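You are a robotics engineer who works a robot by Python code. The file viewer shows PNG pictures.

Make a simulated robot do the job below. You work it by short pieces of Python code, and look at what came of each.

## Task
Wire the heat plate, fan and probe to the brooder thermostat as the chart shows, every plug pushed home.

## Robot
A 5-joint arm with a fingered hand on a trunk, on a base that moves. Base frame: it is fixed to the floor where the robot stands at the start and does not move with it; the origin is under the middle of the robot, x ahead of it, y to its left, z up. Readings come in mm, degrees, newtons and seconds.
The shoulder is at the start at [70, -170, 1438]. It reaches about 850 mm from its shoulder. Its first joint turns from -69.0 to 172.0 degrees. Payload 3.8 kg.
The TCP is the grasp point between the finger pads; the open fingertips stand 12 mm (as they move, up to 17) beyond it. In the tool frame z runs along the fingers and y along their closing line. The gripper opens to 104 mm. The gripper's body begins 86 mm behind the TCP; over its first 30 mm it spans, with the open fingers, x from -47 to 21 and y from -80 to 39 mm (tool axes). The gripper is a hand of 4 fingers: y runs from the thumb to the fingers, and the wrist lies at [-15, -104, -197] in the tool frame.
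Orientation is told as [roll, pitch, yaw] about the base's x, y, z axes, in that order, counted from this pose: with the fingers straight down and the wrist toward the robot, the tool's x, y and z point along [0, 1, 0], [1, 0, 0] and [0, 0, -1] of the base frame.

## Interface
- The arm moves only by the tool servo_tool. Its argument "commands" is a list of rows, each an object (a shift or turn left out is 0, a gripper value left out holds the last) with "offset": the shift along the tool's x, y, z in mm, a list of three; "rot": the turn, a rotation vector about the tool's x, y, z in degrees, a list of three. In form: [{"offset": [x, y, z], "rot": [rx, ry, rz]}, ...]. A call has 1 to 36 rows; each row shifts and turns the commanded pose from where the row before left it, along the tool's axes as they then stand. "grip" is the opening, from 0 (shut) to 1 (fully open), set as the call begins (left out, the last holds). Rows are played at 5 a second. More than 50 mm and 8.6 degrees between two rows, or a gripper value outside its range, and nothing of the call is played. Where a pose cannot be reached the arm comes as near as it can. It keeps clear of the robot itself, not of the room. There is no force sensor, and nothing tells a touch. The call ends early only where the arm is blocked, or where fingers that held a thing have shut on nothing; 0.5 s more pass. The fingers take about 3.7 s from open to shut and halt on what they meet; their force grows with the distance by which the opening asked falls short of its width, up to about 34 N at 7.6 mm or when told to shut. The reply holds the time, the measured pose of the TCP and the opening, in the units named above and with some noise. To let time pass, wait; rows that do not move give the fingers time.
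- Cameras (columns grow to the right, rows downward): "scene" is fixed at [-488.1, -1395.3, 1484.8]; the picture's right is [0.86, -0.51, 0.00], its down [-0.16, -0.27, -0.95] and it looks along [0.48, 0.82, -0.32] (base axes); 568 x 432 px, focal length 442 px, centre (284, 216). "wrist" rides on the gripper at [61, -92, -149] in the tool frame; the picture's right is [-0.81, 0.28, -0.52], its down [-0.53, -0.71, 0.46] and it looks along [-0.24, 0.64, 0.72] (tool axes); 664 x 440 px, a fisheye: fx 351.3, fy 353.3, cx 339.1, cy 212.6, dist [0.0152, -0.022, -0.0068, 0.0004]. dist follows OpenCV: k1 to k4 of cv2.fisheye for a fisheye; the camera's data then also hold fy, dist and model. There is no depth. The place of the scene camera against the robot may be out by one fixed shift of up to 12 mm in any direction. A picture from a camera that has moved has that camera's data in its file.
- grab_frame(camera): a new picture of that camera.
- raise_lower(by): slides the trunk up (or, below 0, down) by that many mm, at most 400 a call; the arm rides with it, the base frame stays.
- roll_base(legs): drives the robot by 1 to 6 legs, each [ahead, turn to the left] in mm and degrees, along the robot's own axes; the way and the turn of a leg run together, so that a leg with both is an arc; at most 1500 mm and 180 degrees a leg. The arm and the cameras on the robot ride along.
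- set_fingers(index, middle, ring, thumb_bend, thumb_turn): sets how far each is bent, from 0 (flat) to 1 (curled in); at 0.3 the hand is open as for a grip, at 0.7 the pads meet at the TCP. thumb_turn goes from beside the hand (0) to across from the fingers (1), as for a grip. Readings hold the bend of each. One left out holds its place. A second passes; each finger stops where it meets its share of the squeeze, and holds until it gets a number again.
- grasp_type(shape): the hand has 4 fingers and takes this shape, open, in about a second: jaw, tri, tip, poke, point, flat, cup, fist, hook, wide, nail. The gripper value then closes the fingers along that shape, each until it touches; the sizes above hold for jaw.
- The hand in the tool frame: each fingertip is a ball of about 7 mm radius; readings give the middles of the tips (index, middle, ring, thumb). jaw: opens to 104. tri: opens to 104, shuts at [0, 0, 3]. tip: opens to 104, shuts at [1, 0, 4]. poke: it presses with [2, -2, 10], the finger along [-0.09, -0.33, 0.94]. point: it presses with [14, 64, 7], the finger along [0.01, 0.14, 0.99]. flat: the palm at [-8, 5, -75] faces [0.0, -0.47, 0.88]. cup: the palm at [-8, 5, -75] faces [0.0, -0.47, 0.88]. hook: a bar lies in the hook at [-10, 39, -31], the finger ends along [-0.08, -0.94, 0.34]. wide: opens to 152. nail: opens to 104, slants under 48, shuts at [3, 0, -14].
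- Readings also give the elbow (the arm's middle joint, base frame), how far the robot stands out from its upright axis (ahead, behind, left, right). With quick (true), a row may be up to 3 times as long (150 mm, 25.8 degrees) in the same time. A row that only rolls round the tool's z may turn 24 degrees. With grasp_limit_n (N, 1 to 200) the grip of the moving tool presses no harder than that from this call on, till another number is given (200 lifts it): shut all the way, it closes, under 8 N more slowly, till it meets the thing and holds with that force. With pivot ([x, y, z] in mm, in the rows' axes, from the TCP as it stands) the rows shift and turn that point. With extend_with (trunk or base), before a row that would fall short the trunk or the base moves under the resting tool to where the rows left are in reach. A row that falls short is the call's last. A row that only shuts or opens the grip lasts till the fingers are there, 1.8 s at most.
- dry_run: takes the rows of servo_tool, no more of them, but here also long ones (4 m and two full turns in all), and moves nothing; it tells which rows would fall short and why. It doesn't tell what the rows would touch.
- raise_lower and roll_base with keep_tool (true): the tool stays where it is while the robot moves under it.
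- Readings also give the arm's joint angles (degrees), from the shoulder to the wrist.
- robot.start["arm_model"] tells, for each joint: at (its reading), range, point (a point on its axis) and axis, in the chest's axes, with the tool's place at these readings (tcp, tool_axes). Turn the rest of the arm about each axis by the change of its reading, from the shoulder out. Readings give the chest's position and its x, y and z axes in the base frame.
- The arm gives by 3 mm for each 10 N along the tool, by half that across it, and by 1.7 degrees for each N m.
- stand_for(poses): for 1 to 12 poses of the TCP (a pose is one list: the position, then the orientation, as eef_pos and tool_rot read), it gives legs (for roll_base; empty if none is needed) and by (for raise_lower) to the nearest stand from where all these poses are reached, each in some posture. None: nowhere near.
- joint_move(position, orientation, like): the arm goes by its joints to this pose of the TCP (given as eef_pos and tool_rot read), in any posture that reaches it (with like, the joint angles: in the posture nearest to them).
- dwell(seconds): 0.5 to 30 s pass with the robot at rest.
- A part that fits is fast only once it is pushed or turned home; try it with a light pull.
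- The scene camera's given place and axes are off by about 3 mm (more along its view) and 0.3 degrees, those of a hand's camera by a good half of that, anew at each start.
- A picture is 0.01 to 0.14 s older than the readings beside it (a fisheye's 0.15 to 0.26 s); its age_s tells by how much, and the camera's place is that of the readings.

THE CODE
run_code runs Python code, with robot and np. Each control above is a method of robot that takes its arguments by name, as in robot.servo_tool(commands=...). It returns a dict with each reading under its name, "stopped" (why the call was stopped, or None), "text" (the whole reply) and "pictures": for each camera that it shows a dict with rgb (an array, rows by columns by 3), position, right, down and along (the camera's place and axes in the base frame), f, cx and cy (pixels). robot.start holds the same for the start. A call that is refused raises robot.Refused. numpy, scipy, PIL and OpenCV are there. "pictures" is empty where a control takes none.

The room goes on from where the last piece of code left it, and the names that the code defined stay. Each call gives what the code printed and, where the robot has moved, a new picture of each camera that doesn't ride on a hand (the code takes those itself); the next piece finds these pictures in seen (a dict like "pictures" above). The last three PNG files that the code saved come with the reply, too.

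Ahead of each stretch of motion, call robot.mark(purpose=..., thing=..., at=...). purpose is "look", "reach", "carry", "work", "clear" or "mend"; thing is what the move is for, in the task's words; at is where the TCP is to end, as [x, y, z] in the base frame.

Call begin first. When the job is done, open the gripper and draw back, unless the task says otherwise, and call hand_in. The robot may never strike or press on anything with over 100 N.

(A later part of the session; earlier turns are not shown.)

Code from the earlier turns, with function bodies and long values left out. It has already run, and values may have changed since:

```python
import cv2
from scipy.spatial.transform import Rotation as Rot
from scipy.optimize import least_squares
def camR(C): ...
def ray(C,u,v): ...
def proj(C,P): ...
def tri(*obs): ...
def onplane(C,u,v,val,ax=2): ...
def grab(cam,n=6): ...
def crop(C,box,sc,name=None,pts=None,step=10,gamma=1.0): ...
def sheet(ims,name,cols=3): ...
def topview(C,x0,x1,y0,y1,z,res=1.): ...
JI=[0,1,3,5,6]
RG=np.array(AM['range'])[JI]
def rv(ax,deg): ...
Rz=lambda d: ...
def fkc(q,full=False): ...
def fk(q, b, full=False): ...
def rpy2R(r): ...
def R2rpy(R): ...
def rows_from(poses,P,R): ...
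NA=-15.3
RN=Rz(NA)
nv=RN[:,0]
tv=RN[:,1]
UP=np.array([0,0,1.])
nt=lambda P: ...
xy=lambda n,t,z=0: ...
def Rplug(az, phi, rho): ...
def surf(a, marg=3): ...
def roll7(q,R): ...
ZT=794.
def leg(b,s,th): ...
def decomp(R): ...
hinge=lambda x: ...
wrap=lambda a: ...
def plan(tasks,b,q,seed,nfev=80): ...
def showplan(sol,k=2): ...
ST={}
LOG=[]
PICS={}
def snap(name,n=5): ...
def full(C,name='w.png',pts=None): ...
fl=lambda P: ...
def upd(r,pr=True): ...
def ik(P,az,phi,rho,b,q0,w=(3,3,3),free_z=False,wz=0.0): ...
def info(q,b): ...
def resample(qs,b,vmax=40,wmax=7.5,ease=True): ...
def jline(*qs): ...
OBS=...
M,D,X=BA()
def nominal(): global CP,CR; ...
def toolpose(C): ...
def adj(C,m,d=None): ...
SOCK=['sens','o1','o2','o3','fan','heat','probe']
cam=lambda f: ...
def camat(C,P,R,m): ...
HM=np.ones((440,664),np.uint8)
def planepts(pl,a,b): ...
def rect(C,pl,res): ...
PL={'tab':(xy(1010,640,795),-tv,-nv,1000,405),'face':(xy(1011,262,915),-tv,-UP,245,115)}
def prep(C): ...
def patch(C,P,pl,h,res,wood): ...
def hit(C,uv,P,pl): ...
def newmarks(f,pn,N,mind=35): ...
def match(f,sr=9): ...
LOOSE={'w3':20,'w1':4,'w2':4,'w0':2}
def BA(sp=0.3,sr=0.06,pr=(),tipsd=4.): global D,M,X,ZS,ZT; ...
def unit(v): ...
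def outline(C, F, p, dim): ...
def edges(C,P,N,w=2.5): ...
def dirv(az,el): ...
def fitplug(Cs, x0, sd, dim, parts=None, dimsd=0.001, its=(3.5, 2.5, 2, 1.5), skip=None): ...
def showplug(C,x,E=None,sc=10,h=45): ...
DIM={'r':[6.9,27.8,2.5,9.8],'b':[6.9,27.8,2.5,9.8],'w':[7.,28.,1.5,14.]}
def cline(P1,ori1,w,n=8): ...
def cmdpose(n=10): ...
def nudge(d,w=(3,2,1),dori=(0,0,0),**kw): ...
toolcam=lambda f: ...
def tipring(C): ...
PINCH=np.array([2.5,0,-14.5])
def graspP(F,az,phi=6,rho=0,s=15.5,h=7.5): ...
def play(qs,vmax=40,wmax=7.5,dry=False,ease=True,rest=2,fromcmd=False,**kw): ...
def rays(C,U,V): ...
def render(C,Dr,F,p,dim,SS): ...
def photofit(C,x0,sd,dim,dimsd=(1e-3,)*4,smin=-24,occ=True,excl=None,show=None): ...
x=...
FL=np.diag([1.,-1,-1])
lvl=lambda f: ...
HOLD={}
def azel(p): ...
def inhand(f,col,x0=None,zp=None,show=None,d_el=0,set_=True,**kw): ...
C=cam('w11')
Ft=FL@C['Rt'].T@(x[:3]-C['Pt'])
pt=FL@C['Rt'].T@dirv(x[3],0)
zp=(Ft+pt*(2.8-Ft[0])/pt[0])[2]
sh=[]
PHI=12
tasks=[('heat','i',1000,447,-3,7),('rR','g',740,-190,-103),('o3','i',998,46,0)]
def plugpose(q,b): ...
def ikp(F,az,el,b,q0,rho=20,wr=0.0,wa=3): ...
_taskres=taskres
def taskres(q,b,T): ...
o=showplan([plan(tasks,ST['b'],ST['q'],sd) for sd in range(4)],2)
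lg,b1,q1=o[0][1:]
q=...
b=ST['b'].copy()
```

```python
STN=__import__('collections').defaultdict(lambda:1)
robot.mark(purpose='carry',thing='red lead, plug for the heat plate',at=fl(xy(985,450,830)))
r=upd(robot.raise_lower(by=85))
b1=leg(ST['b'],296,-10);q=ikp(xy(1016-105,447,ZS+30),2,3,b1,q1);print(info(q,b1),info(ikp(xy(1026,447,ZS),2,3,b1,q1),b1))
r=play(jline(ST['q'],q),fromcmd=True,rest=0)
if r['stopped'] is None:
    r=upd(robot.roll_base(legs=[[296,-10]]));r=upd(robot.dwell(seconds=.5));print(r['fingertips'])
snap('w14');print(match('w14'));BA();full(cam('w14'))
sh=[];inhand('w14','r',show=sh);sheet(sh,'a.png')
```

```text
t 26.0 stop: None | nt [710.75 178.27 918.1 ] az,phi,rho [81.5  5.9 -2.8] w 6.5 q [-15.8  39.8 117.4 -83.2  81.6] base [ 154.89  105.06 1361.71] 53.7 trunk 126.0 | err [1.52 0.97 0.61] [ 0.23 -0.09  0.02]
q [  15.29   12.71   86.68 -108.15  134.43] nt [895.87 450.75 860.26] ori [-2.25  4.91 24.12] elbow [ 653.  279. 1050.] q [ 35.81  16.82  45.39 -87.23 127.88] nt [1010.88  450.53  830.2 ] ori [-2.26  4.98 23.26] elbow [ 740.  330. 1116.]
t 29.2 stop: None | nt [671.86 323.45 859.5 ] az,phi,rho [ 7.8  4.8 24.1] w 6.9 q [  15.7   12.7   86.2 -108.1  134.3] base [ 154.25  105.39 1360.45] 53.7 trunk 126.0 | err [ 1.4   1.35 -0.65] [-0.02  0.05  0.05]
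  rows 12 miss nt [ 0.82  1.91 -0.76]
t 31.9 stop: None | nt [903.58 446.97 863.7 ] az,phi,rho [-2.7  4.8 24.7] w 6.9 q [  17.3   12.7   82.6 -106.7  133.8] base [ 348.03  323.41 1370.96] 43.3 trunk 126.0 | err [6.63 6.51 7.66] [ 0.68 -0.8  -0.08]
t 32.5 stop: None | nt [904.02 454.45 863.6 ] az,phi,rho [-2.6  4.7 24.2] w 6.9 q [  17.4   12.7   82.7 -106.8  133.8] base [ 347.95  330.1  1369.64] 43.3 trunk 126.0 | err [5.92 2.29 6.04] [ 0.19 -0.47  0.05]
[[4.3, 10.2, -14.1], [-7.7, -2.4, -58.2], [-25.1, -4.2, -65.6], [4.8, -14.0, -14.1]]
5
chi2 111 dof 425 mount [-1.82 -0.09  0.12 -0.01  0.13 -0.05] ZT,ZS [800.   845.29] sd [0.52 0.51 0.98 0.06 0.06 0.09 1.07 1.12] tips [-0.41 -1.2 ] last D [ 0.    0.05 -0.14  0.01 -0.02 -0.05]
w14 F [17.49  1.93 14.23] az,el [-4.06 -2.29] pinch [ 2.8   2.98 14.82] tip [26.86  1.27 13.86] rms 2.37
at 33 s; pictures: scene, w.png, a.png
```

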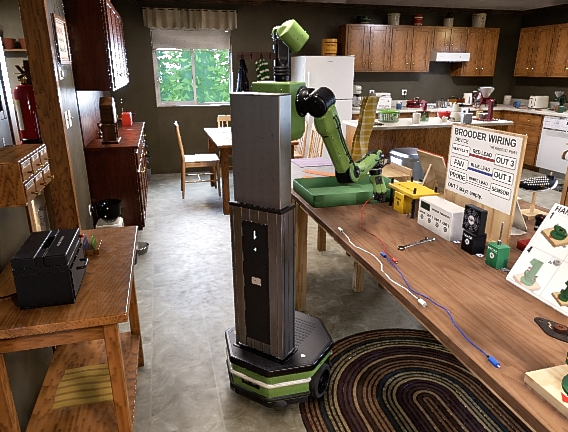

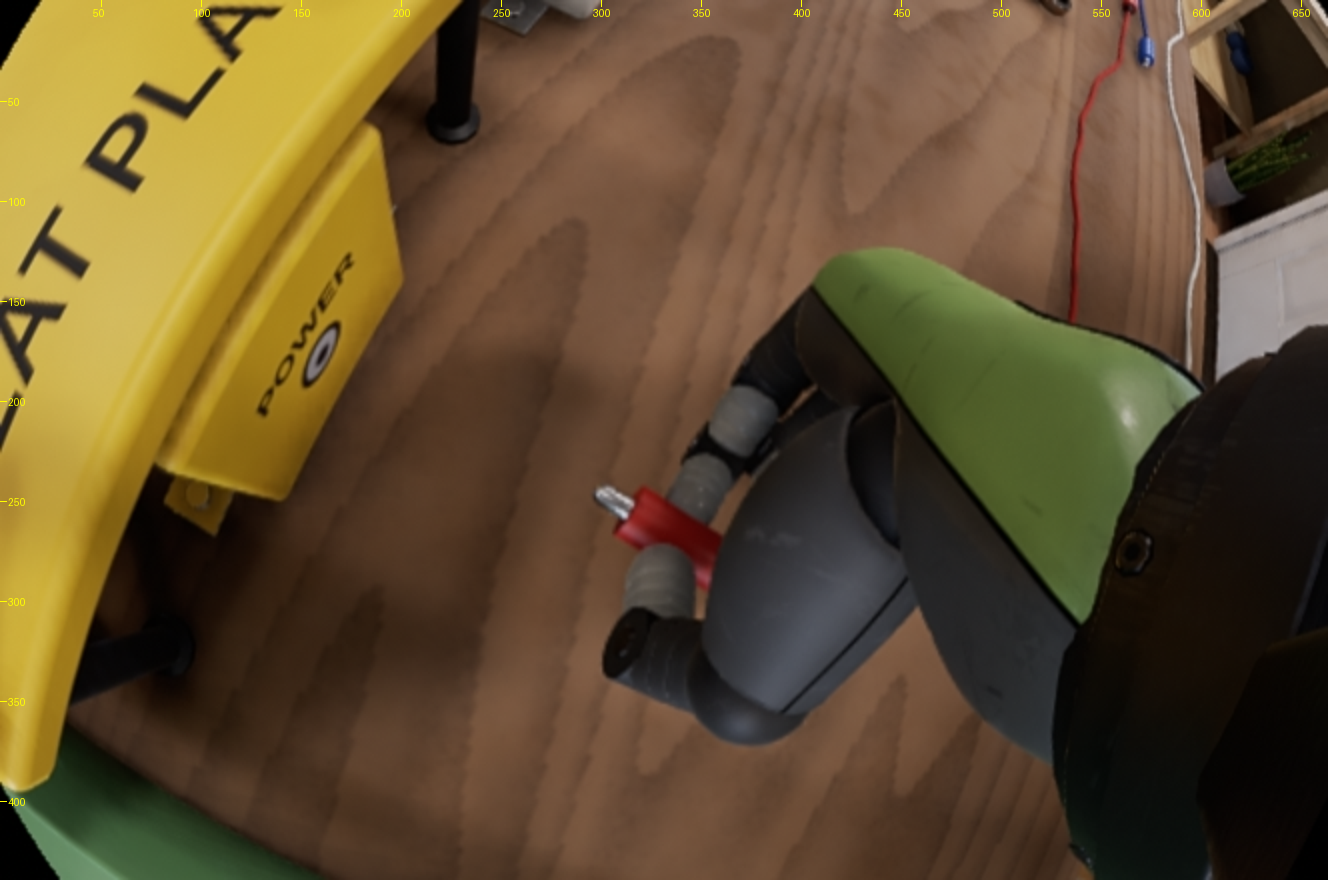

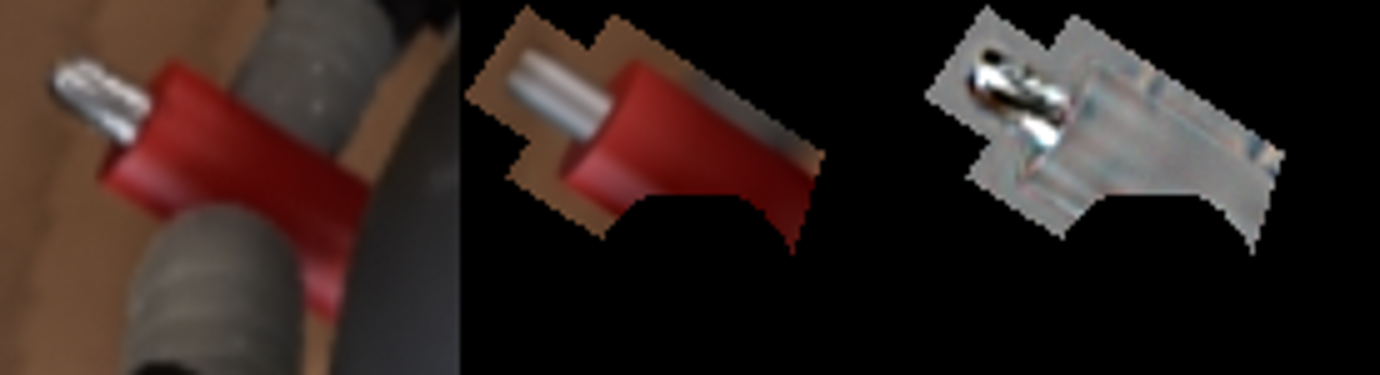

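```python
def fk(q,b,full=False):
    Rb=Rz(b[2]);o=np.array([b[0],b[1],b[3]])
    if len(b)>4: Rb=Rb@rv((0,1,0),b[5])@rv((1,0,0),b[4])
    r=fkc(q,True)
    return (Rb@r[0]+o,Rb@r[1],[Rb@x+o for x in r[2]]) if full else (Rb@r[0]+o,Rb@r[1])
def upd(r,pr=True):
    ST['r']=r;ST['P']=np.array(r['eef_pos'],float);ST['R']=rpy2R(r['tool_rot']);ST['q']=np.array(r['joint angles'])[JI]
    e3=Rot.from_matrix(np.array(r['chest axes']).T).as_euler('xyz',degrees=True);cp=np.array(r['chest position'])
    b=np.array([cp[0],cp[1],e3[2],cp[2],e3[0],e3[1]])
    P,R=fk(ST['q'],b);e=ST['P']-P;b[[0,1,3]]+=e;ST['b']=b;LOG.append(dict(ST))
    if pr:
        print('t',r['t'],'stop:',r['stopped'],'| nt',nt(ST['P']),'az,phi,rho',np.array(decomp(ST['R'])),'w',r['gripper_width'],'q',ST['q'],'base',nt(cp),round(b[2]-NA,2),b[4:],'| err',e,Rot.from_matrix(ST['R']@R.T).as_rotvec(degrees=True))
    return r
upd(ST['r']);PICS['w14']['b']=ST['b'].copy();LOOSE['w14']=10
SN={n:0. for n in SOCK}
def sockfit(f,n,uv=None,show=None,excl=None):
    C=cam(f);P=X[n] if n in X else SGUESS[n];nn=dirv(NA+SN[n],0);tt=np.cross(UP,nn);pl=(P,tt,UP)
    if uv is not None: P=hit(C,uv,P,pl)
    ring=proj(C,[P+14*(np.cos(a)*tt+np.sin(a)*UP) for a in np.linspace(0,6.28,20)]);u0,v0=ring.min(0).astype(int)-3;u1,v1=ring.max(0).astype(int)+5
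    c=proj(C,P).astype(int)
    if u0<0 or v0<0 or u1>664 or v1>440 or (uv is None and excl is None and not HM[c[1],c[0]]): return None
    SS=4;w,h=u1-u0,v1-v0;U,V=np.meshgrid(u0+(np.arange(w*SS)+.5)/SS-.5,v0+(np.arange(h*SS)+.5)/SS-.5);Dr=rays(C,U,V)
    Q=C['position']+Dr*(((P-C['position'])@nn)/(Dr@nn))[...,None]-P;a,b=Q@tt,Q@UP
    dn=lambda a: cv2.resize(a.astype(np.float32),(w,h),interpolation=cv2.INTER_AREA);y=C['rgb'][v0:v1,u0:u1]@[.3,.59,.11];x=np.zeros(2)
    for it in range(2):
        mask=cv2.dilate((dn(np.hypot(a-x[0],b-x[1])<11.)>.1).astype(np.uint8),np.ones((3,3),np.uint8))>0
        if excl is not None: mask&=~excl(dn(U),dn(V))
        def res(x):
            r=np.hypot(a-x[0],b-x[1]);A=np.array([cv2.GaussianBlur(dn(hinge(1-np.abs(r-k))),(0,0),.62)[mask] for k in range(0,12)]+[np.ones(mask.sum()),(dn(U)-c[0])[mask],(dn(V)-c[1])[mask]],float).T
            co=np.linalg.solve(A.T@A+np.diag([.003]*12+[0]*3),A.T@y[mask]);return A@co-y[mask]
        s=least_squares(res,x,jac=lambda x:np.array([(res(x+d)-res(x-d))/.2 for d in np.eye(2)*.1]).T,loss='soft_l1',f_scale=8);x=s.x
    u=proj(C,P+x[0]*tt+x[1]*UP);OBS.setdefault(f,{})[n]=tuple(u)
    if show is not None: show.append(crop(C,(u[0]-25,u[1]-25,u[0]+25,u[1]+25),6,pts=np.vstack([u,proj(C,[P+(x[0]+9*np.cos(a))*tt+(x[1]+9*np.sin(a))*UP for a in np.linspace(0,6.28,16)])])))
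    return f,n,x,round(np.sqrt(np.mean(s.fun**2)),1)
SGUESS={'probe':xy(1014,-242,ZS)}
sh=[];print(sockfit('w14','heat',(160.3,176.7),sh))
for f in ['w0','w1','w3','w4','w5','w8','w9','w10']:
    for n in SOCK[:6]:
        o_=sockfit(f,n,show=sh)
        if o_: print(o_)
sheet(sh,'a.png',6);match('w14');BA(pr=SOCK)
```

```text
t 32.5 stop: None | nt [904.02 454.45 863.6 ] az,phi,rho [-2.6  4.7 24.2] w 6.9 q [  17.4   12.7   82.7 -106.8  133.8] base [ 342.84  326.33 1363.6 ] 43.33 [-0.16 -0.69] | err [-0.06  0.7  -0.69] [0.01 0.21 0.05]
('w14', 'heat', array([ 0.01, -0.14]), np.float64(7.9))
('w0', 'sens', array([-0.41, -0.24]), np.float64(5.9))
('w0', 'o1', array([-0.46,  0.27]), np.float64(6.8))
('w0', 'o2', array([-0.43,  0.34]), np.float64(9.2))
('w0', 'o3', array([-0.5 , -0.07]), np.float64(8.1))
('w0', 'fan', array([-0.29, -0.65]), np.float64(6.7))
('w1', 'sens', array([-0.09,  0.24]), np.float64(6.1))
('w1', 'o1', array([-0.05,  0.21]), np.float64(6.7))
('w1', 'o2', array([-0.18,  0.27]), np.float64(5.5))
('w1', 'o3', array([-0.26,  0.11]), np.float64(5.7))
('w3', 'sens', array([-0.22, -0.09]), np.float64(6.3))
('w3', 'o1', array([-0.12, -0.1 ]), np.float64(6.2))
('w3', 'heat', array([-0.01, -0.02]), np.float64(4.3))
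('w4', 'sens', array([-0.26, -0.1 ]), np.float64(5.0))
('w4', 'o1', array([-0.18, -0.11]), np.float64(6.4))
('w4', 'heat', array([-0.02,  0.01]), np.float64(3.9))
('w5', 'sens', array([-0.28, -0.1 ]), np.float64(6.5))
('w5', 'o1', array([-0.25, -0.22]), np.float64(7.0))
('w5', 'o2', array([-0.07, -0.26]), np.float64(6.2))
('w5', 'o3', array([-0.11, -0.26]), np.float64(5.4))
('w5', 'fan', array([-0.35, -0.56]), np.float64(6.3))
('w8', 'sens', array([-0.27, -0.1 ]), np.float64(6.0))
('w8', 'o1', array([-0.1 , -0.11]), np.float64(5.8))
('w8', 'heat', array([-0.04, -0.03]), np.float64(3.5))
('w9', 'o2', array([-0.09, -0.33]), np.float64(6.3))
('w9', 'o3', array([-0.03, -0.32]), np.float64(4.7))
('w9', 'fan', array([-0.07, -0.64]), np.float64(6.1))
('w10', 'o2', array([-0.03, -0.32]), np.float64(6.3))
('w10', 'o3', array([ 0.03, -0.27]), np.float64(5.1))
('w10', 'fan', array([ 0.02, -0.51]), np.float64(6.1))
chi2 109 dof 463 mount [-1.55 -0.17  0.02 -0.04  0.15 -0.1 ] ZT,ZS [799.91 844.85] sd [0.65 0.67 1.04 0.08 0.07 0.09 1.2  1.22] tips [-0.24 -1.18] last D [-0.57  0.23 -0.26 -0.08 -0.02 -0.06]
  fan [1014.16  -99.73  844.82] [[0.0, -0.1], [-0.1, -0.0], [0.0, 0.0], [0.0, 0.1]]
  heat [1011.89  443.54  844.93] [[0.0, -0.0], [0.0, 0.0], [0.0, -0.0], [-0.0, 0.0]]
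  o1 [1013.04  164.8   844.89] [[-0.0, 0.1], [0.0, 0.1], [0.0, -0.0], [-0.0, -0.0], [-0.0, -0.0], [0.0, 0.0]]
  o2 [1013.69  104.77  844.81] [[-0.0, 0.1], [-0.0, -0.0], [0.0, 0.0], [-0.0, -0.0], [0.0, -0.0]]
  o3 [1013.79   44.93  844.81] [[-0.0, -0.0], [0.0, -0.0], [0.0, 0.0], [0.0, 0.0], [0.0, 0.0]]
  sens [1012.89  224.61  844.87] [[0.0, -0.1], [-0.0, 0.1], [-0.0, -0.0], [-0.0, -0.0], [-0.0, 0.0], [-0.0, -0.0]]
at 33 s; pictures: a.png
```

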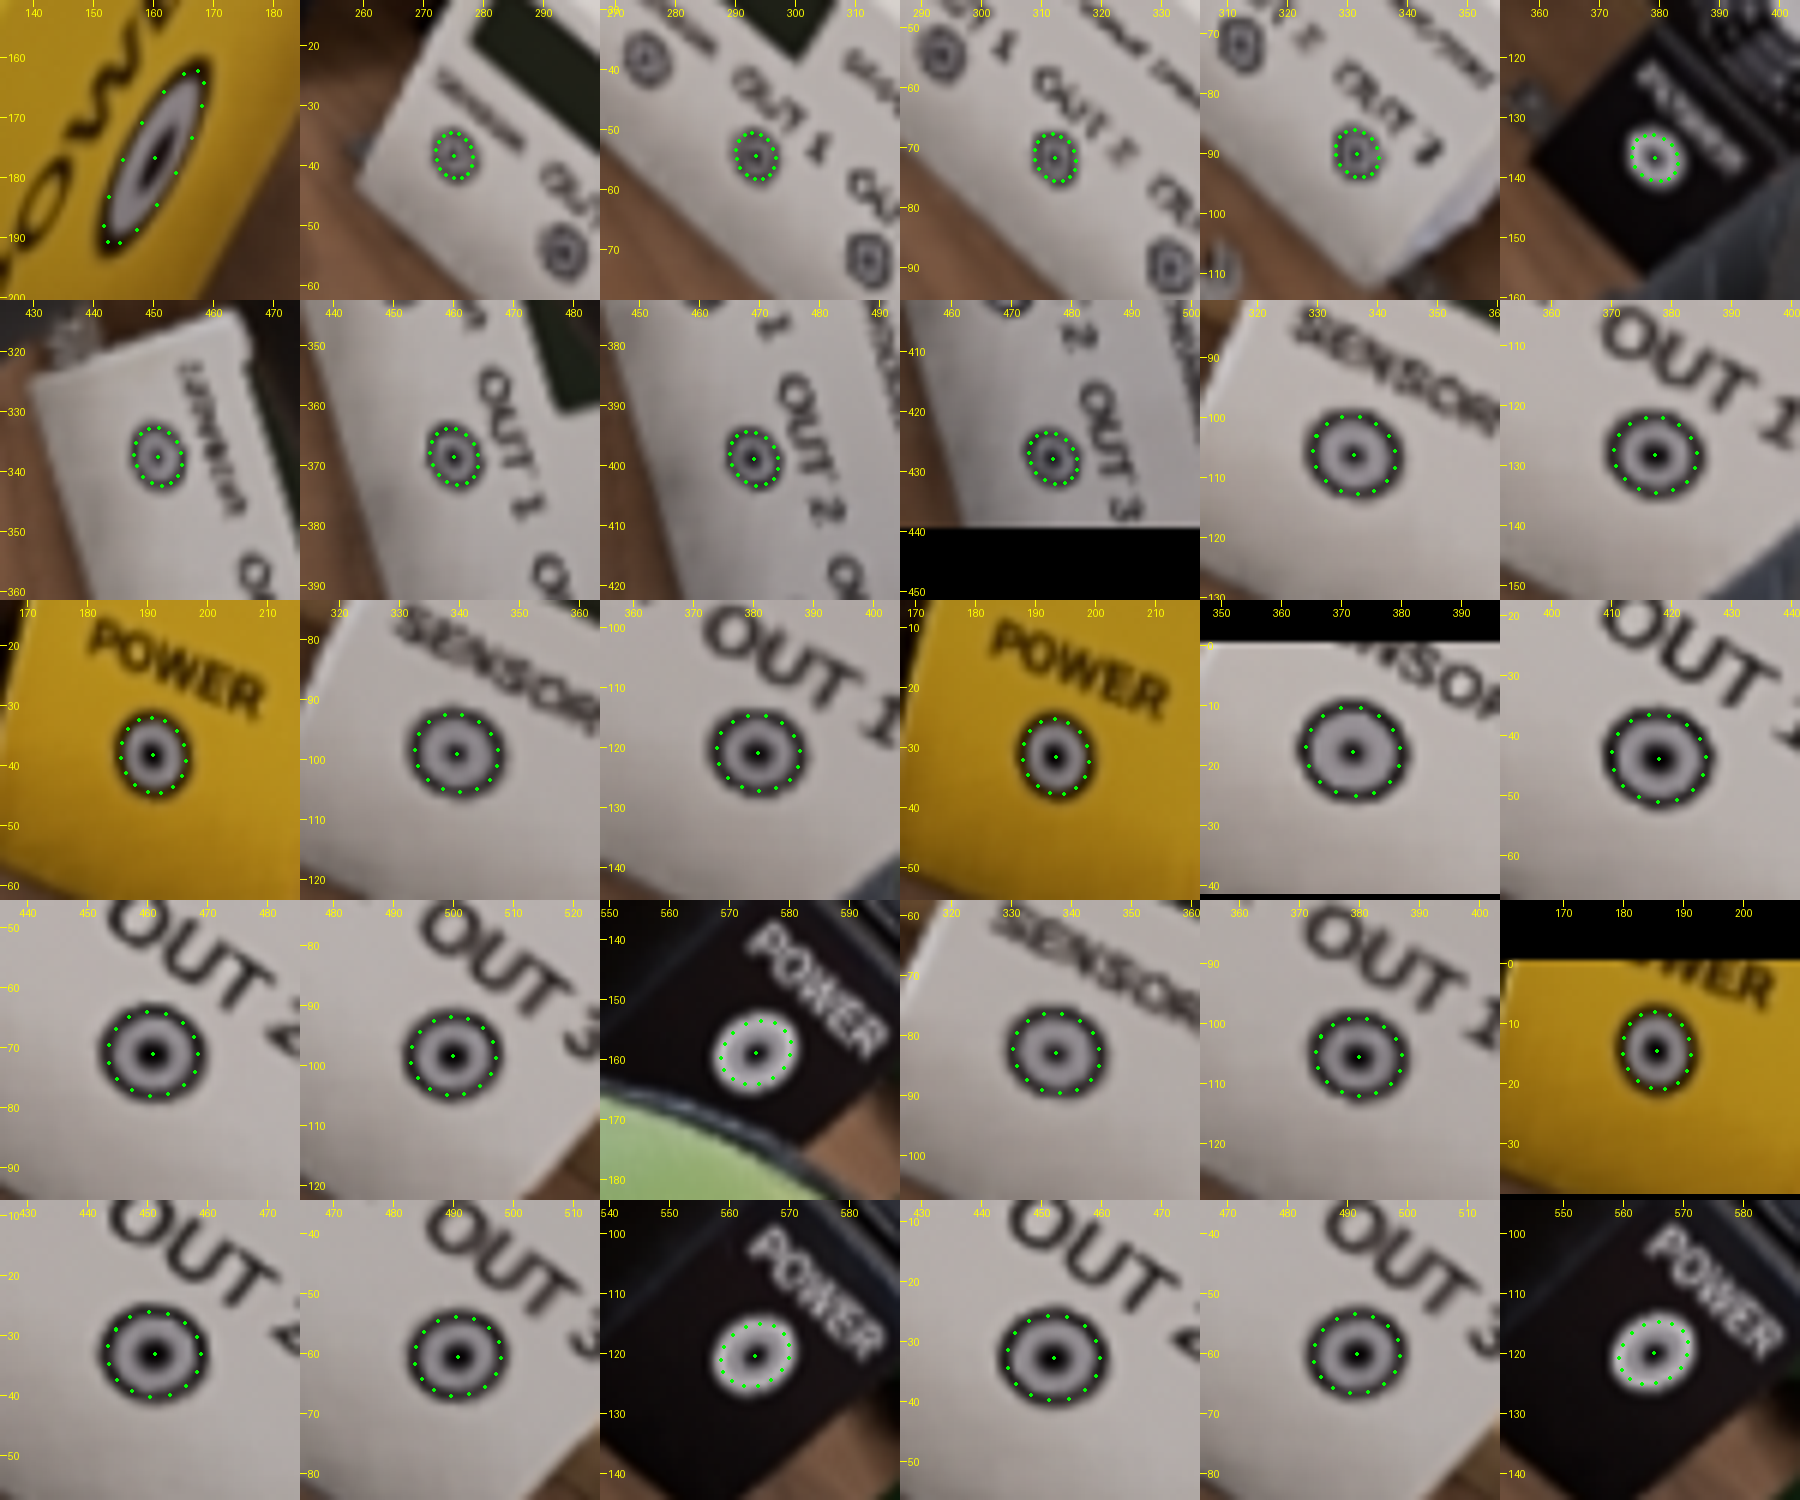

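```python
C=cam('w14');a_=nt(onplane(C,201,140,ZT));b_=nt(onplane(C,143.5,249,ZT));print(a_,b_,np.degrees(np.arctan2(a_[0]-b_[0],b_[1]-a_[1])))
print('plate edge',nt(onplane(C,227,0,ZT+106)),nt(onplane(C,26,385,ZT+106)))
PL['tab']=(xy(1010,640,ZT),-tv,-nv,1300,405);newmarks('w14','tab',14,30)
def pline(F1,az,el,n=8):
    F0,p0,_=plugpose(ST['q'],ST['b']);a0,e0=azel(p0);a0-=NA;qs=[ST['q']]
    for s in np.linspace(0,1,n+1)[1:]: qs.append(ikp(F0+(F1-F0)*s,a0+(az-a0)*s,e0+(el-e0)*s,ST['b'],qs[-1]))
    return qs
def tiprel(f,n):
    C=cam(f);p=C['Rt']@HOLD['p'];T=C['Pt']+C['Rt']@HOLD['F']+p*DIM[HOLD['col']][3];e=nt(T-X[n]);ae=azel(p)-[NA,0];print('tip rel socket (n,t,z)',e,'az,el',ae);return e,ae
def Ffor(n,gap,az,el): return X[n]-dirv(NA+SN[n],0)*gap-dirv(NA+az,el)*DIM[HOLD['col']][3]
qs=pline(Ffor('heat',22,0,2),0,2);print(info(qs[-1],ST['b']))
r=play(qs,vmax=20,fromcmd=True);print(r['fingertips'])
snap('w15');print(match('w15'));BA(pr=['heat']);full(cam('w15'),pts=proj(cam('w15'),X['heat']))
sh=[];inhand('w15','r',show=sh);sheet(sh,'a.png');tiprel('w15','heat')
```

```text
[1013.52  400.31  799.91] [1012.39  486.16  799.91] 0.7531174721992832
plate edge [1016.69  362.54  905.91] [1015.05  561.77  905.91]
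q [ 24.64  15.56  62.99 -91.87 124.06] nt [964.3  446.7  829.11] ori [ 5.31  6.26 23.59] elbow [ 694.  299. 1082.]
t 35.8 stop: None | nt [964.65 446.57 829.8 ] az,phi,rho [ 5.5  6.3 24. ] w 6.8 q [ 25.1  15.4  62.3 -91.4 124.1] base [ 343.52  323.1  1364.2 ] 43.32 [-0.02 -0.78] | err [-1.84 -0.29 -0.5 ] [-0.04  0.05  0.2 ]
  rows 7 miss nt [ 0.35 -0.13  0.69]
[[4.3, 10.2, -14.1], [-7.7, -2.4, -58.2], [-25.1, -4.2, -65.6], [3.9, -13.9, -15.4]]
7
chi2 122 dof 477 mount [-0.72 -0.   -0.47  0.04  0.1  -0.17] ZT,ZS [800.07 845.28] sd [0.54 0.55 0.99 0.07 0.06 0.08 1.08 1.12] tips [0.65 0.52] last D [-0.13 -0.25  0.26 -0.04  0.01  0.01]
  heat [1012.85  445.75  845.29] [[0.0, -0.0], [0.0, 0.0], [0.0, -0.0], [0.0, 0.0]]
w15 F [17.85  2.03 13.58] az,el [-1.53 -4.71] pinch [ 2.8   2.43 14.82] tip [27.21  1.78 12.81] rms 2.03
tip rel socket (n,t,z) [-22.13  -1.34  -0.37] az,el [3.35 0.86]
at 36 s; pictures: scene, w.png, a.png
```

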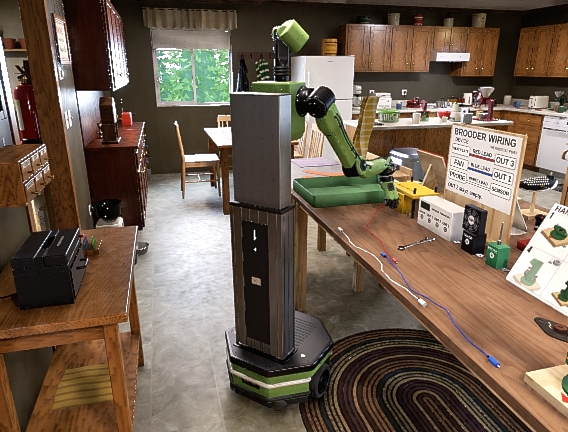

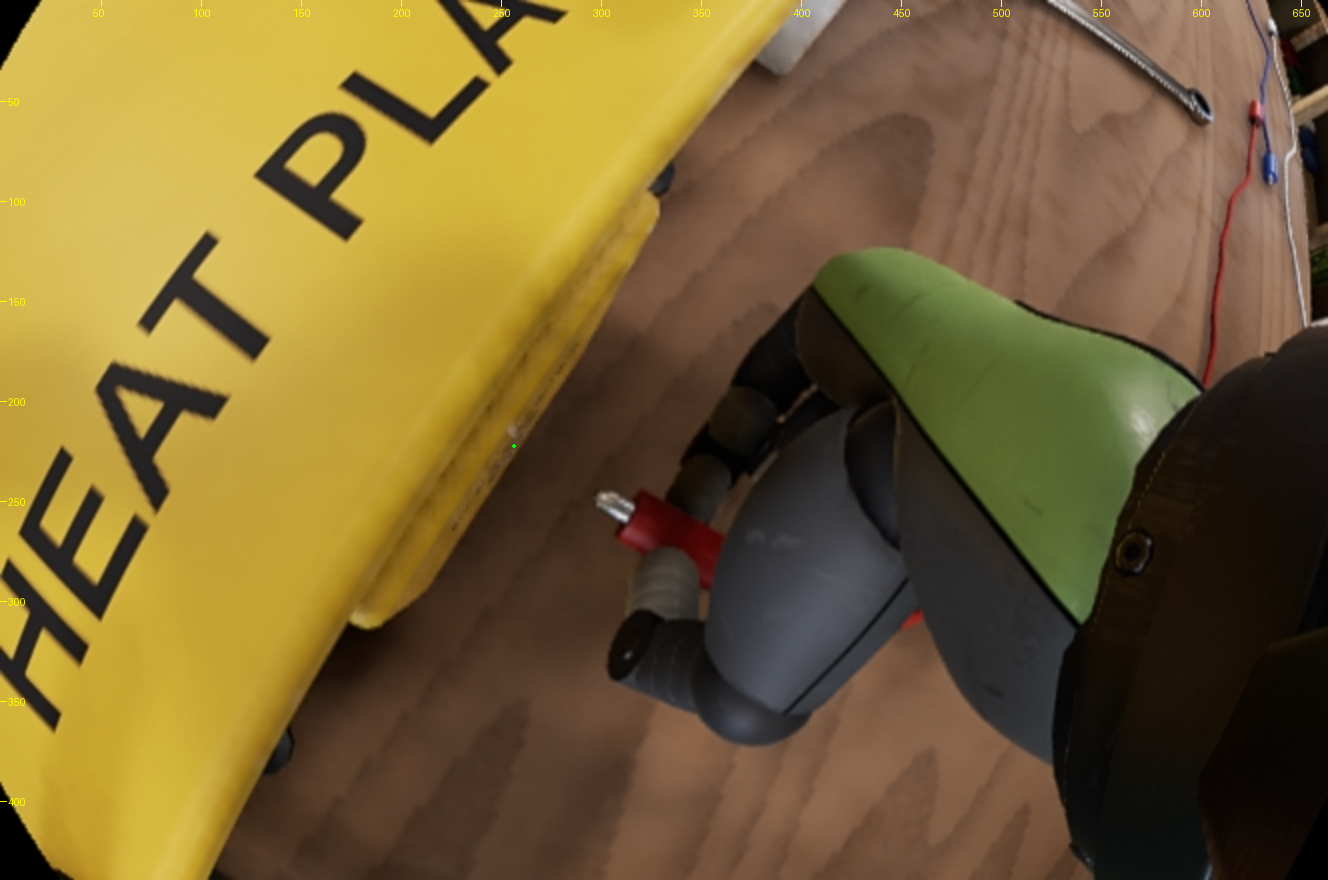

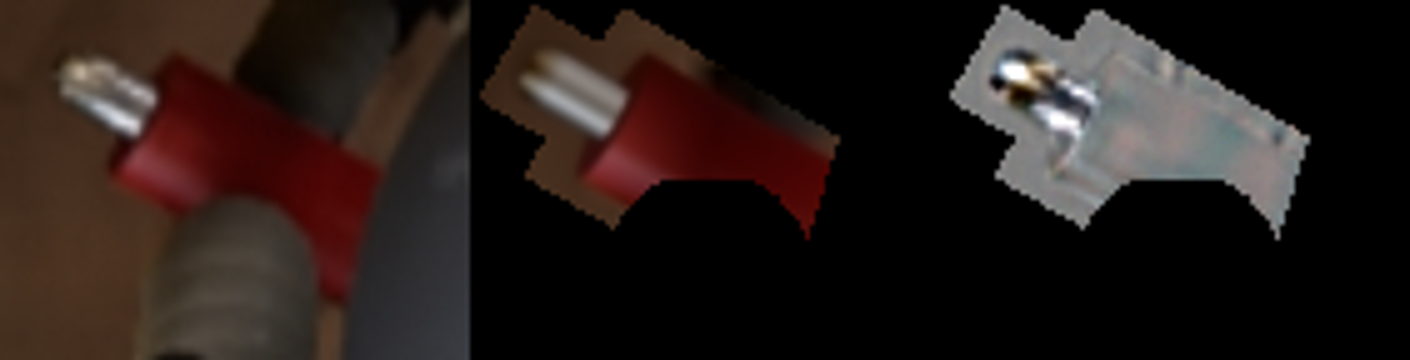

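```python
def tippath(ds,dae=(0,0)):
    # ds: tip shifts (n,t,z) from where it is now; the turn dae is made over the first stretch
    l=DIM[HOLD['col']][3];F0,p0,_=plugpose(ST['q'],ST['b']);ae=azel(p0)-[NA,0];T0=F0+p0*l;qs=[ST['q']];prev=np.zeros(3);segs=[]
    for k,d in enumerate(ds):
        d=np.array(d,float);seg=[qs[-1]]
        for s in np.linspace(0,1,7)[1:]:
            a,e=ae+np.array(dae)*(s if k==0 else 1);T=T0+RN@(prev+(d-prev)*s)
            qs.append(ikp(T-dirv(NA+a,e)*l,a,e,ST['b'],qs[-1]));seg.append(qs[-1])
        prev=d;segs.append(seg)
    return segs
def playsegs(segs,vs,rest=2,fromcmd=False,**kw):
    b=ST['b'];qq=np.vstack([resample(s,b,v,7.5,v>10) for s,v in zip(segs,vs)])
    rows=rows_from([fk(q,b) for q in qq],*(cmdpose() if fromcmd else fk(segs[0][0],b)))+[{'offset':[0,0,0]}]*rest
    d=robot.dry_run(commands=rows)
    if 'every row is in reach' not in d['text']: print(len(rows),'rows DRY:',d['text']);return None
    r=upd(robot.servo_tool(commands=rows,**kw));print('  rows',len(rows),'miss nt',nt(ST['P']-fk(qq[-1],b)[0]),'tips',r['fingertips'][0],r['fingertips'][3]);return r
SN['heat']=0.5
robot.mark(purpose='work',thing='red plug into the heat plate',at=fl(ST['P']+xy(32,1,0)))
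r=playsegs(tippath([(18,1.3,.3),(26.5,1.3,.3)],(-1.5,.5)),[6,2])
snap('w16');print(match('w16'));BA(pr=['heat']);full(cam('w16'),pts=proj(cam('w16'),X['heat']));tiprel('w16','heat')
sheet([crop(toolcam(f),(280,200,400,330),6,step=10,gamma=.6) for f in ['w15','w16']],'a.png')
S=grab('scene');crop(S,(365,170,425,230),14,'b.png')
```

```text
t 38.0 stop: None | nt [987.8  447.62 830.5 ] az,phi,rho [ 4.2  6.8 24.2] w 6.8 q [ 29.3  16.2  54.9 -87.8 124.1] base [ 343.42  323.07 1364.2 ] 43.32 [-0.02 -0.78] | err [-1.72  0.91 -0.1 ] [ 0.02  0.15 -0.01]
  rows 11 miss nt [-3.56 -1.03  0.6 ] tips [4.3, 10.2, -14.1] [2.4, -12.9, -14.8]
5
chi2 128 dof 487 mount [-0.98  0.11 -0.34  0.02  0.11 -0.15] ZT,ZS [799.92 845.07] sd [0.53 0.55 0.98 0.07 0.06 0.08 1.07 1.11] tips [0.35 0.24] last D [-0.13  0.22 -0.17  0.03 -0.02 -0.03]
  heat [1013.01  445.3   845.1 ] [[0.0, -0.0], [0.0, 0.0], [0.0, -0.0], [-0.0, 0.0]]
tip rel socket (n,t,z) [ 1.65 -1.41  0.27] az,el [1.9  1.38]
at 38 s; pictures: scene, w.png, a.png, b.png
```

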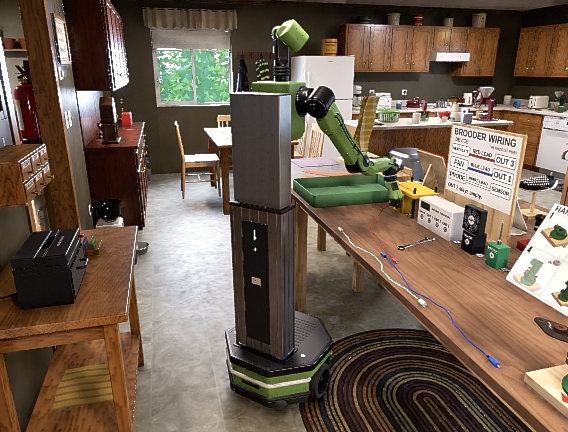

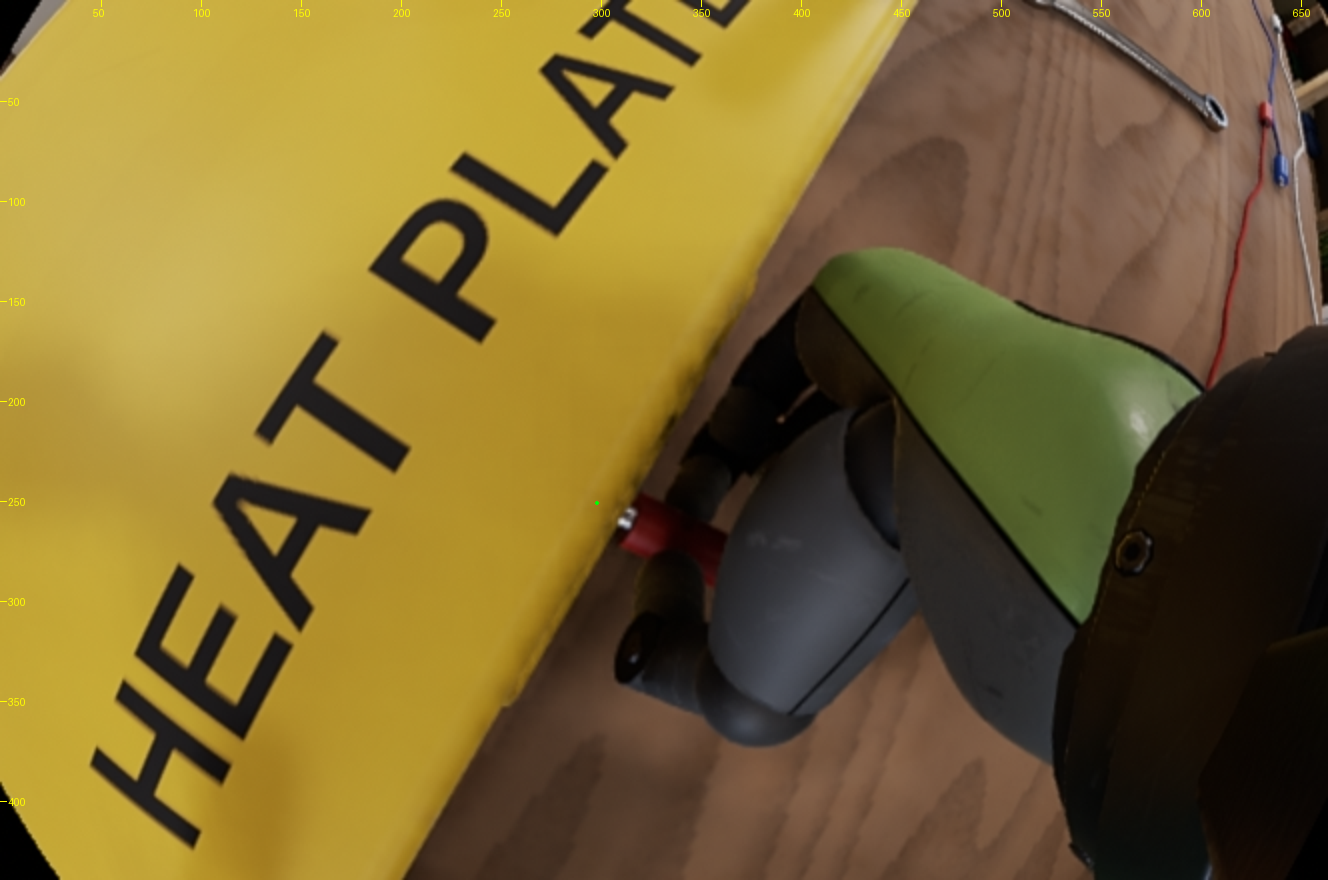

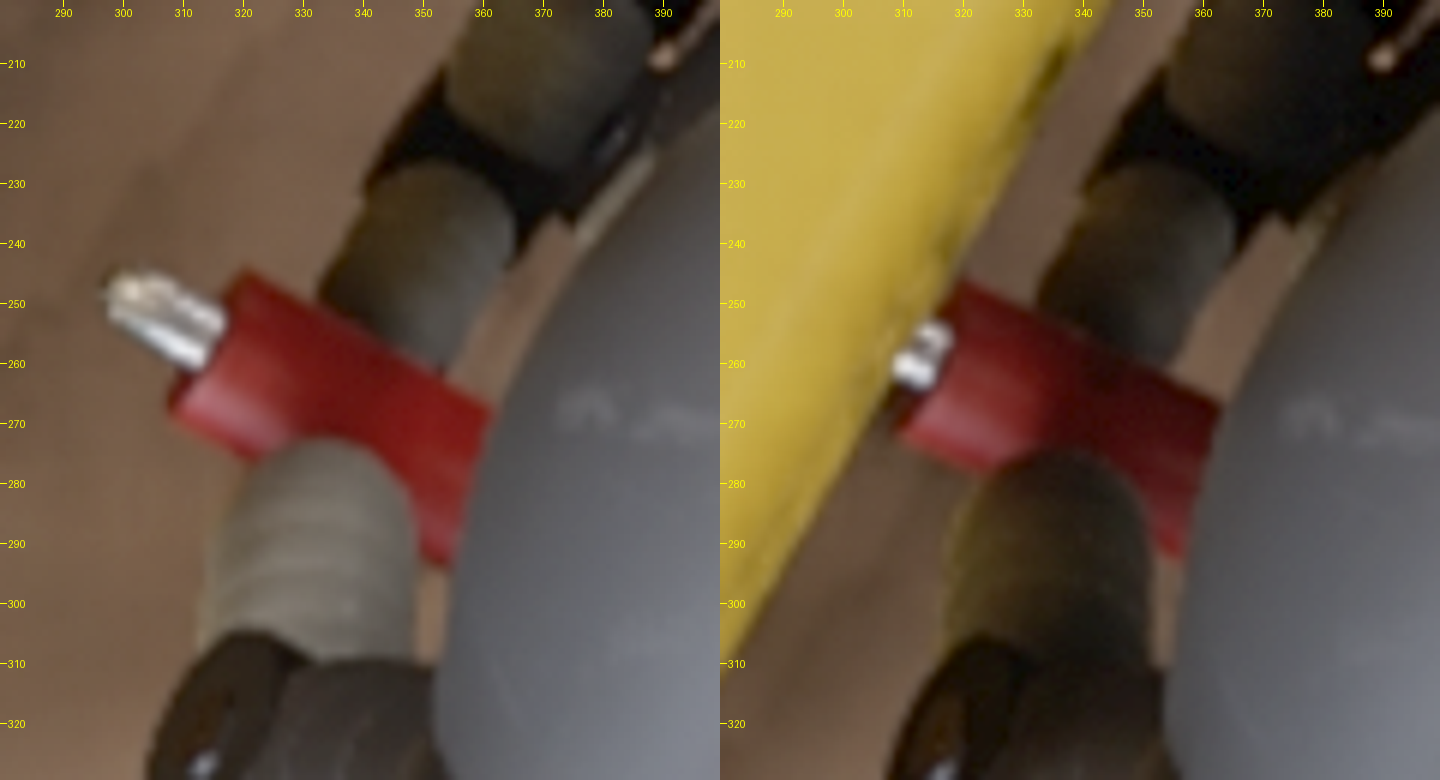

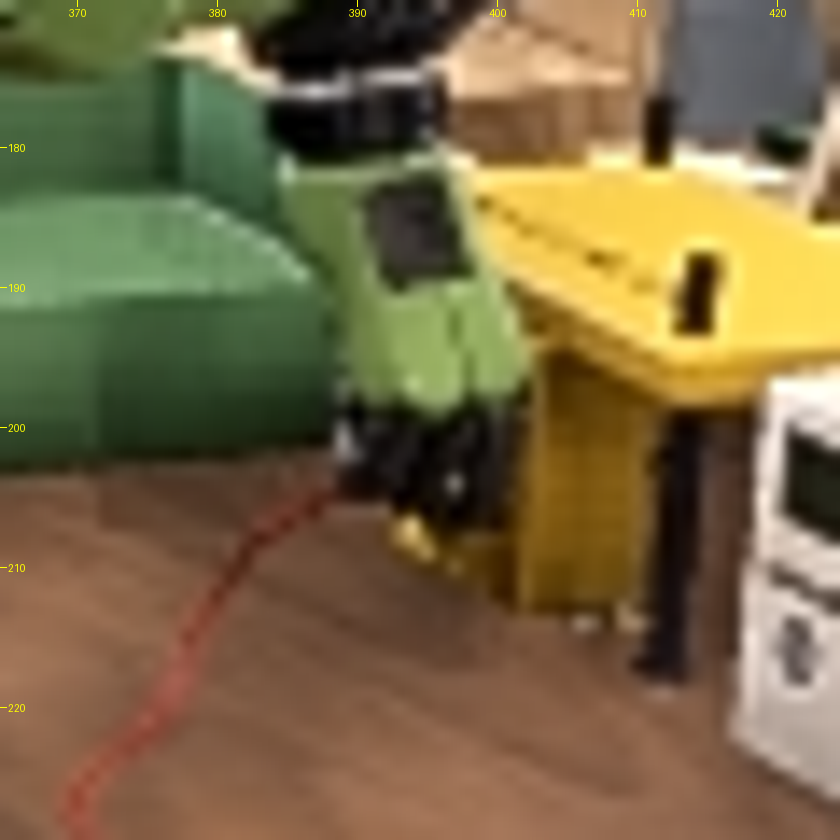

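```python
r=playsegs(tippath([(1,1.4,0),(5,1.4,0)]),[2,1.5])
snap('w17');print(match('w17'));BA(pr=['heat']);tiprel('w17','heat')
sheet([crop(toolcam(f),(280,200,400,330),6,step=10,gamma=.6,pts=proj(cam(f),X['heat'])) for f in ['w16','w17']],'a.png')
Pc,Rc=cmdpose();print('lag',nt(Pc-cam('w17')['Pt']))
```

```text
t 39.5 stop: None | nt [991.28 447.01 829.2 ] az,phi,rho [ 4.2  6.9 24.3] w 6.9 q [ 30.3  16.2  52.9 -86.9 123.9] base [ 340.18  321.66 1364.9 ] 43.33 [-0.04 -0.82] | err [ 1.34 -0.26 -1.06] [-0.   -0.09  0.01]
  rows 6 miss nt [-1.52 -2.04 -1.31] tips [4.3, 10.2, -14.1] [2.4, -12.9, -14.8]
6
chi2 130 dof 499 mount [-1.08  0.17 -0.32  0.01  0.09 -0.15] ZT,ZS [799.89 844.99] sd [0.52 0.54 0.98 0.07 0.06 0.08 1.07 1.11] tips [0.26 0.16] last D [ 0.04  0.07 -0.15  0.03 -0.02 -0.01]
  heat [1012.93  445.17  845.03] [[0.0, -0.0], [0.0, 0.0], [0.0, -0.0], [-0.0, 0.0]]
tip rel socket (n,t,z) [ 4.6  -0.93 -0.32] az,el [1.9  1.33]
lag [ 4.27  3.02 -0.48]
at 39 s; pictures: scene, a.png
```

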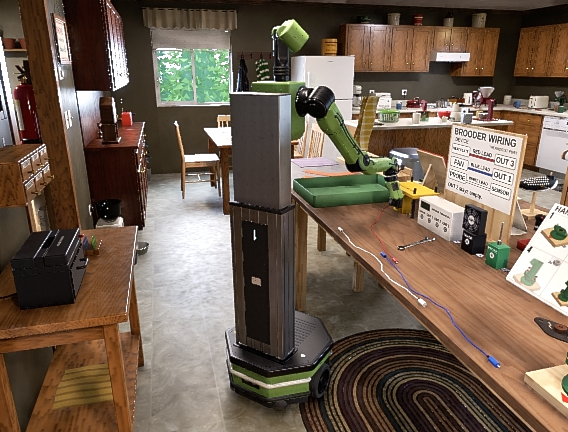

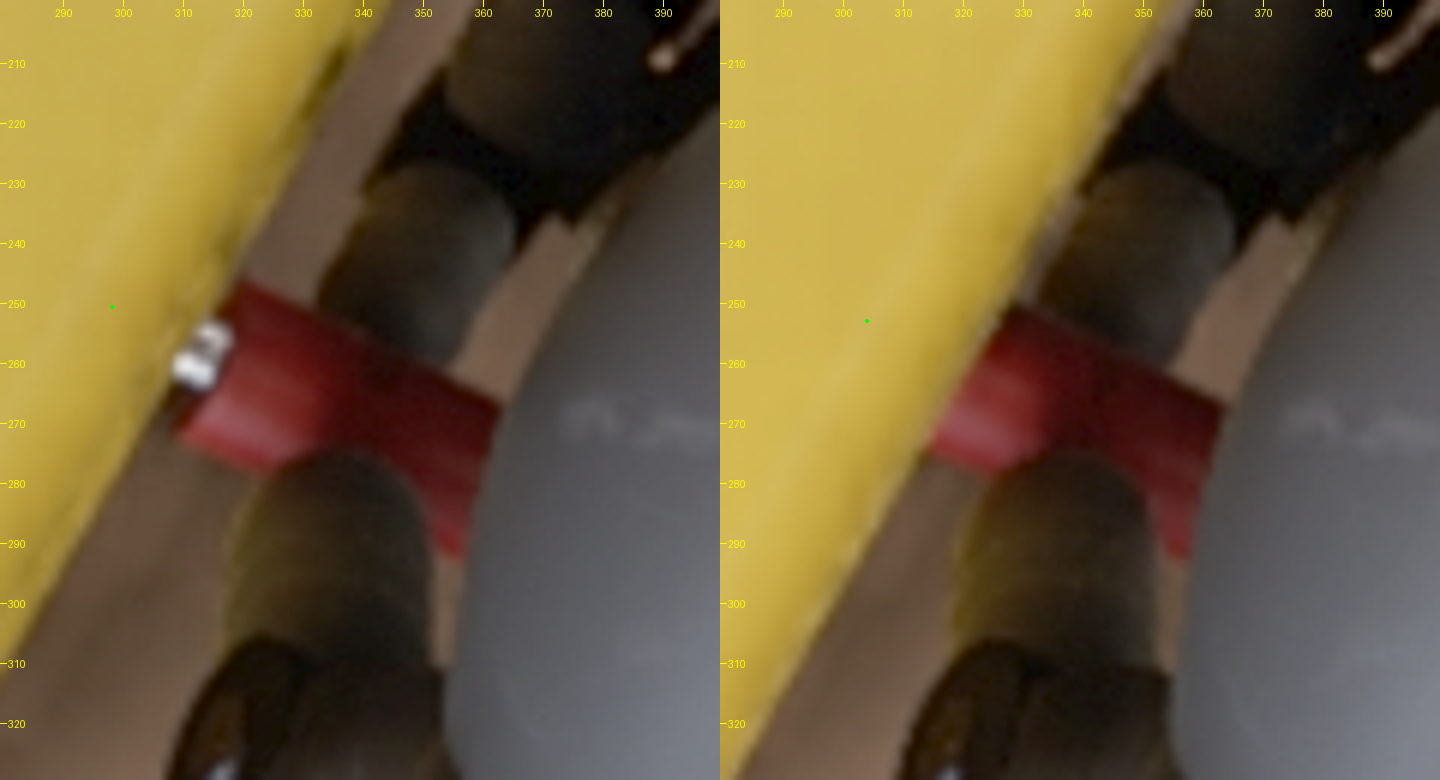

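```python
r=playsegs(tippath([(7,0,0)]),[1.5])
snap('w18');print(match('w18'));BA(pr=['heat']);tiprel('w18','heat')
sheet([crop(toolcam(f),(280,200,400,330),6,step=10,gamma=.6,pts=proj(cam(f),X['heat'])) for f in ['w17','w18']],'a.png')
Pc,Rc=cmdpose();print('lag',nt(Pc-cam('w18')['Pt']));full(cam('w18'))
```

```text
t 40.9 stop: None | nt [995.23 445.82 828.1 ] az,phi,rho [ 4.2  6.8 24.4] w 6.9 q [ 31.4  16.4  50.8 -85.9 123.5] base [ 340.17  322.08 1362.2 ] 43.34 [-0.11 -0.88] | err [-0.78 -0.78 -0.09] [0.15 0.02 0.02]
  rows 7 miss nt [-3.04 -1.21 -1.1 ] tips [2.7, 9.6, -13.9] [-0.3, -13.4, -16.6]
6
chi2 134 dof 511 mount [-1.15  0.15 -0.25  0.    0.1  -0.14] ZT,ZS [799.82 844.92] sd [0.51 0.54 0.98 0.06 0.05 0.08 1.07 1.11] tips [ 0.19 -0.  ] last D [-0.12  0.25 -0.04  0.    0.01 -0.05]
  heat [1012.95  444.99  844.97] [[0.0, -0.0], [0.0, 0.0], [0.0, -0.0], [-0.0, 0.0]]
tip rel socket (n,t,z) [ 7.7  -1.84 -0.56] az,el [1.89 1.28]
lag [ 8.52  3.91 -0.26]
at 41 s; pictures: scene, a.png, w.png
```

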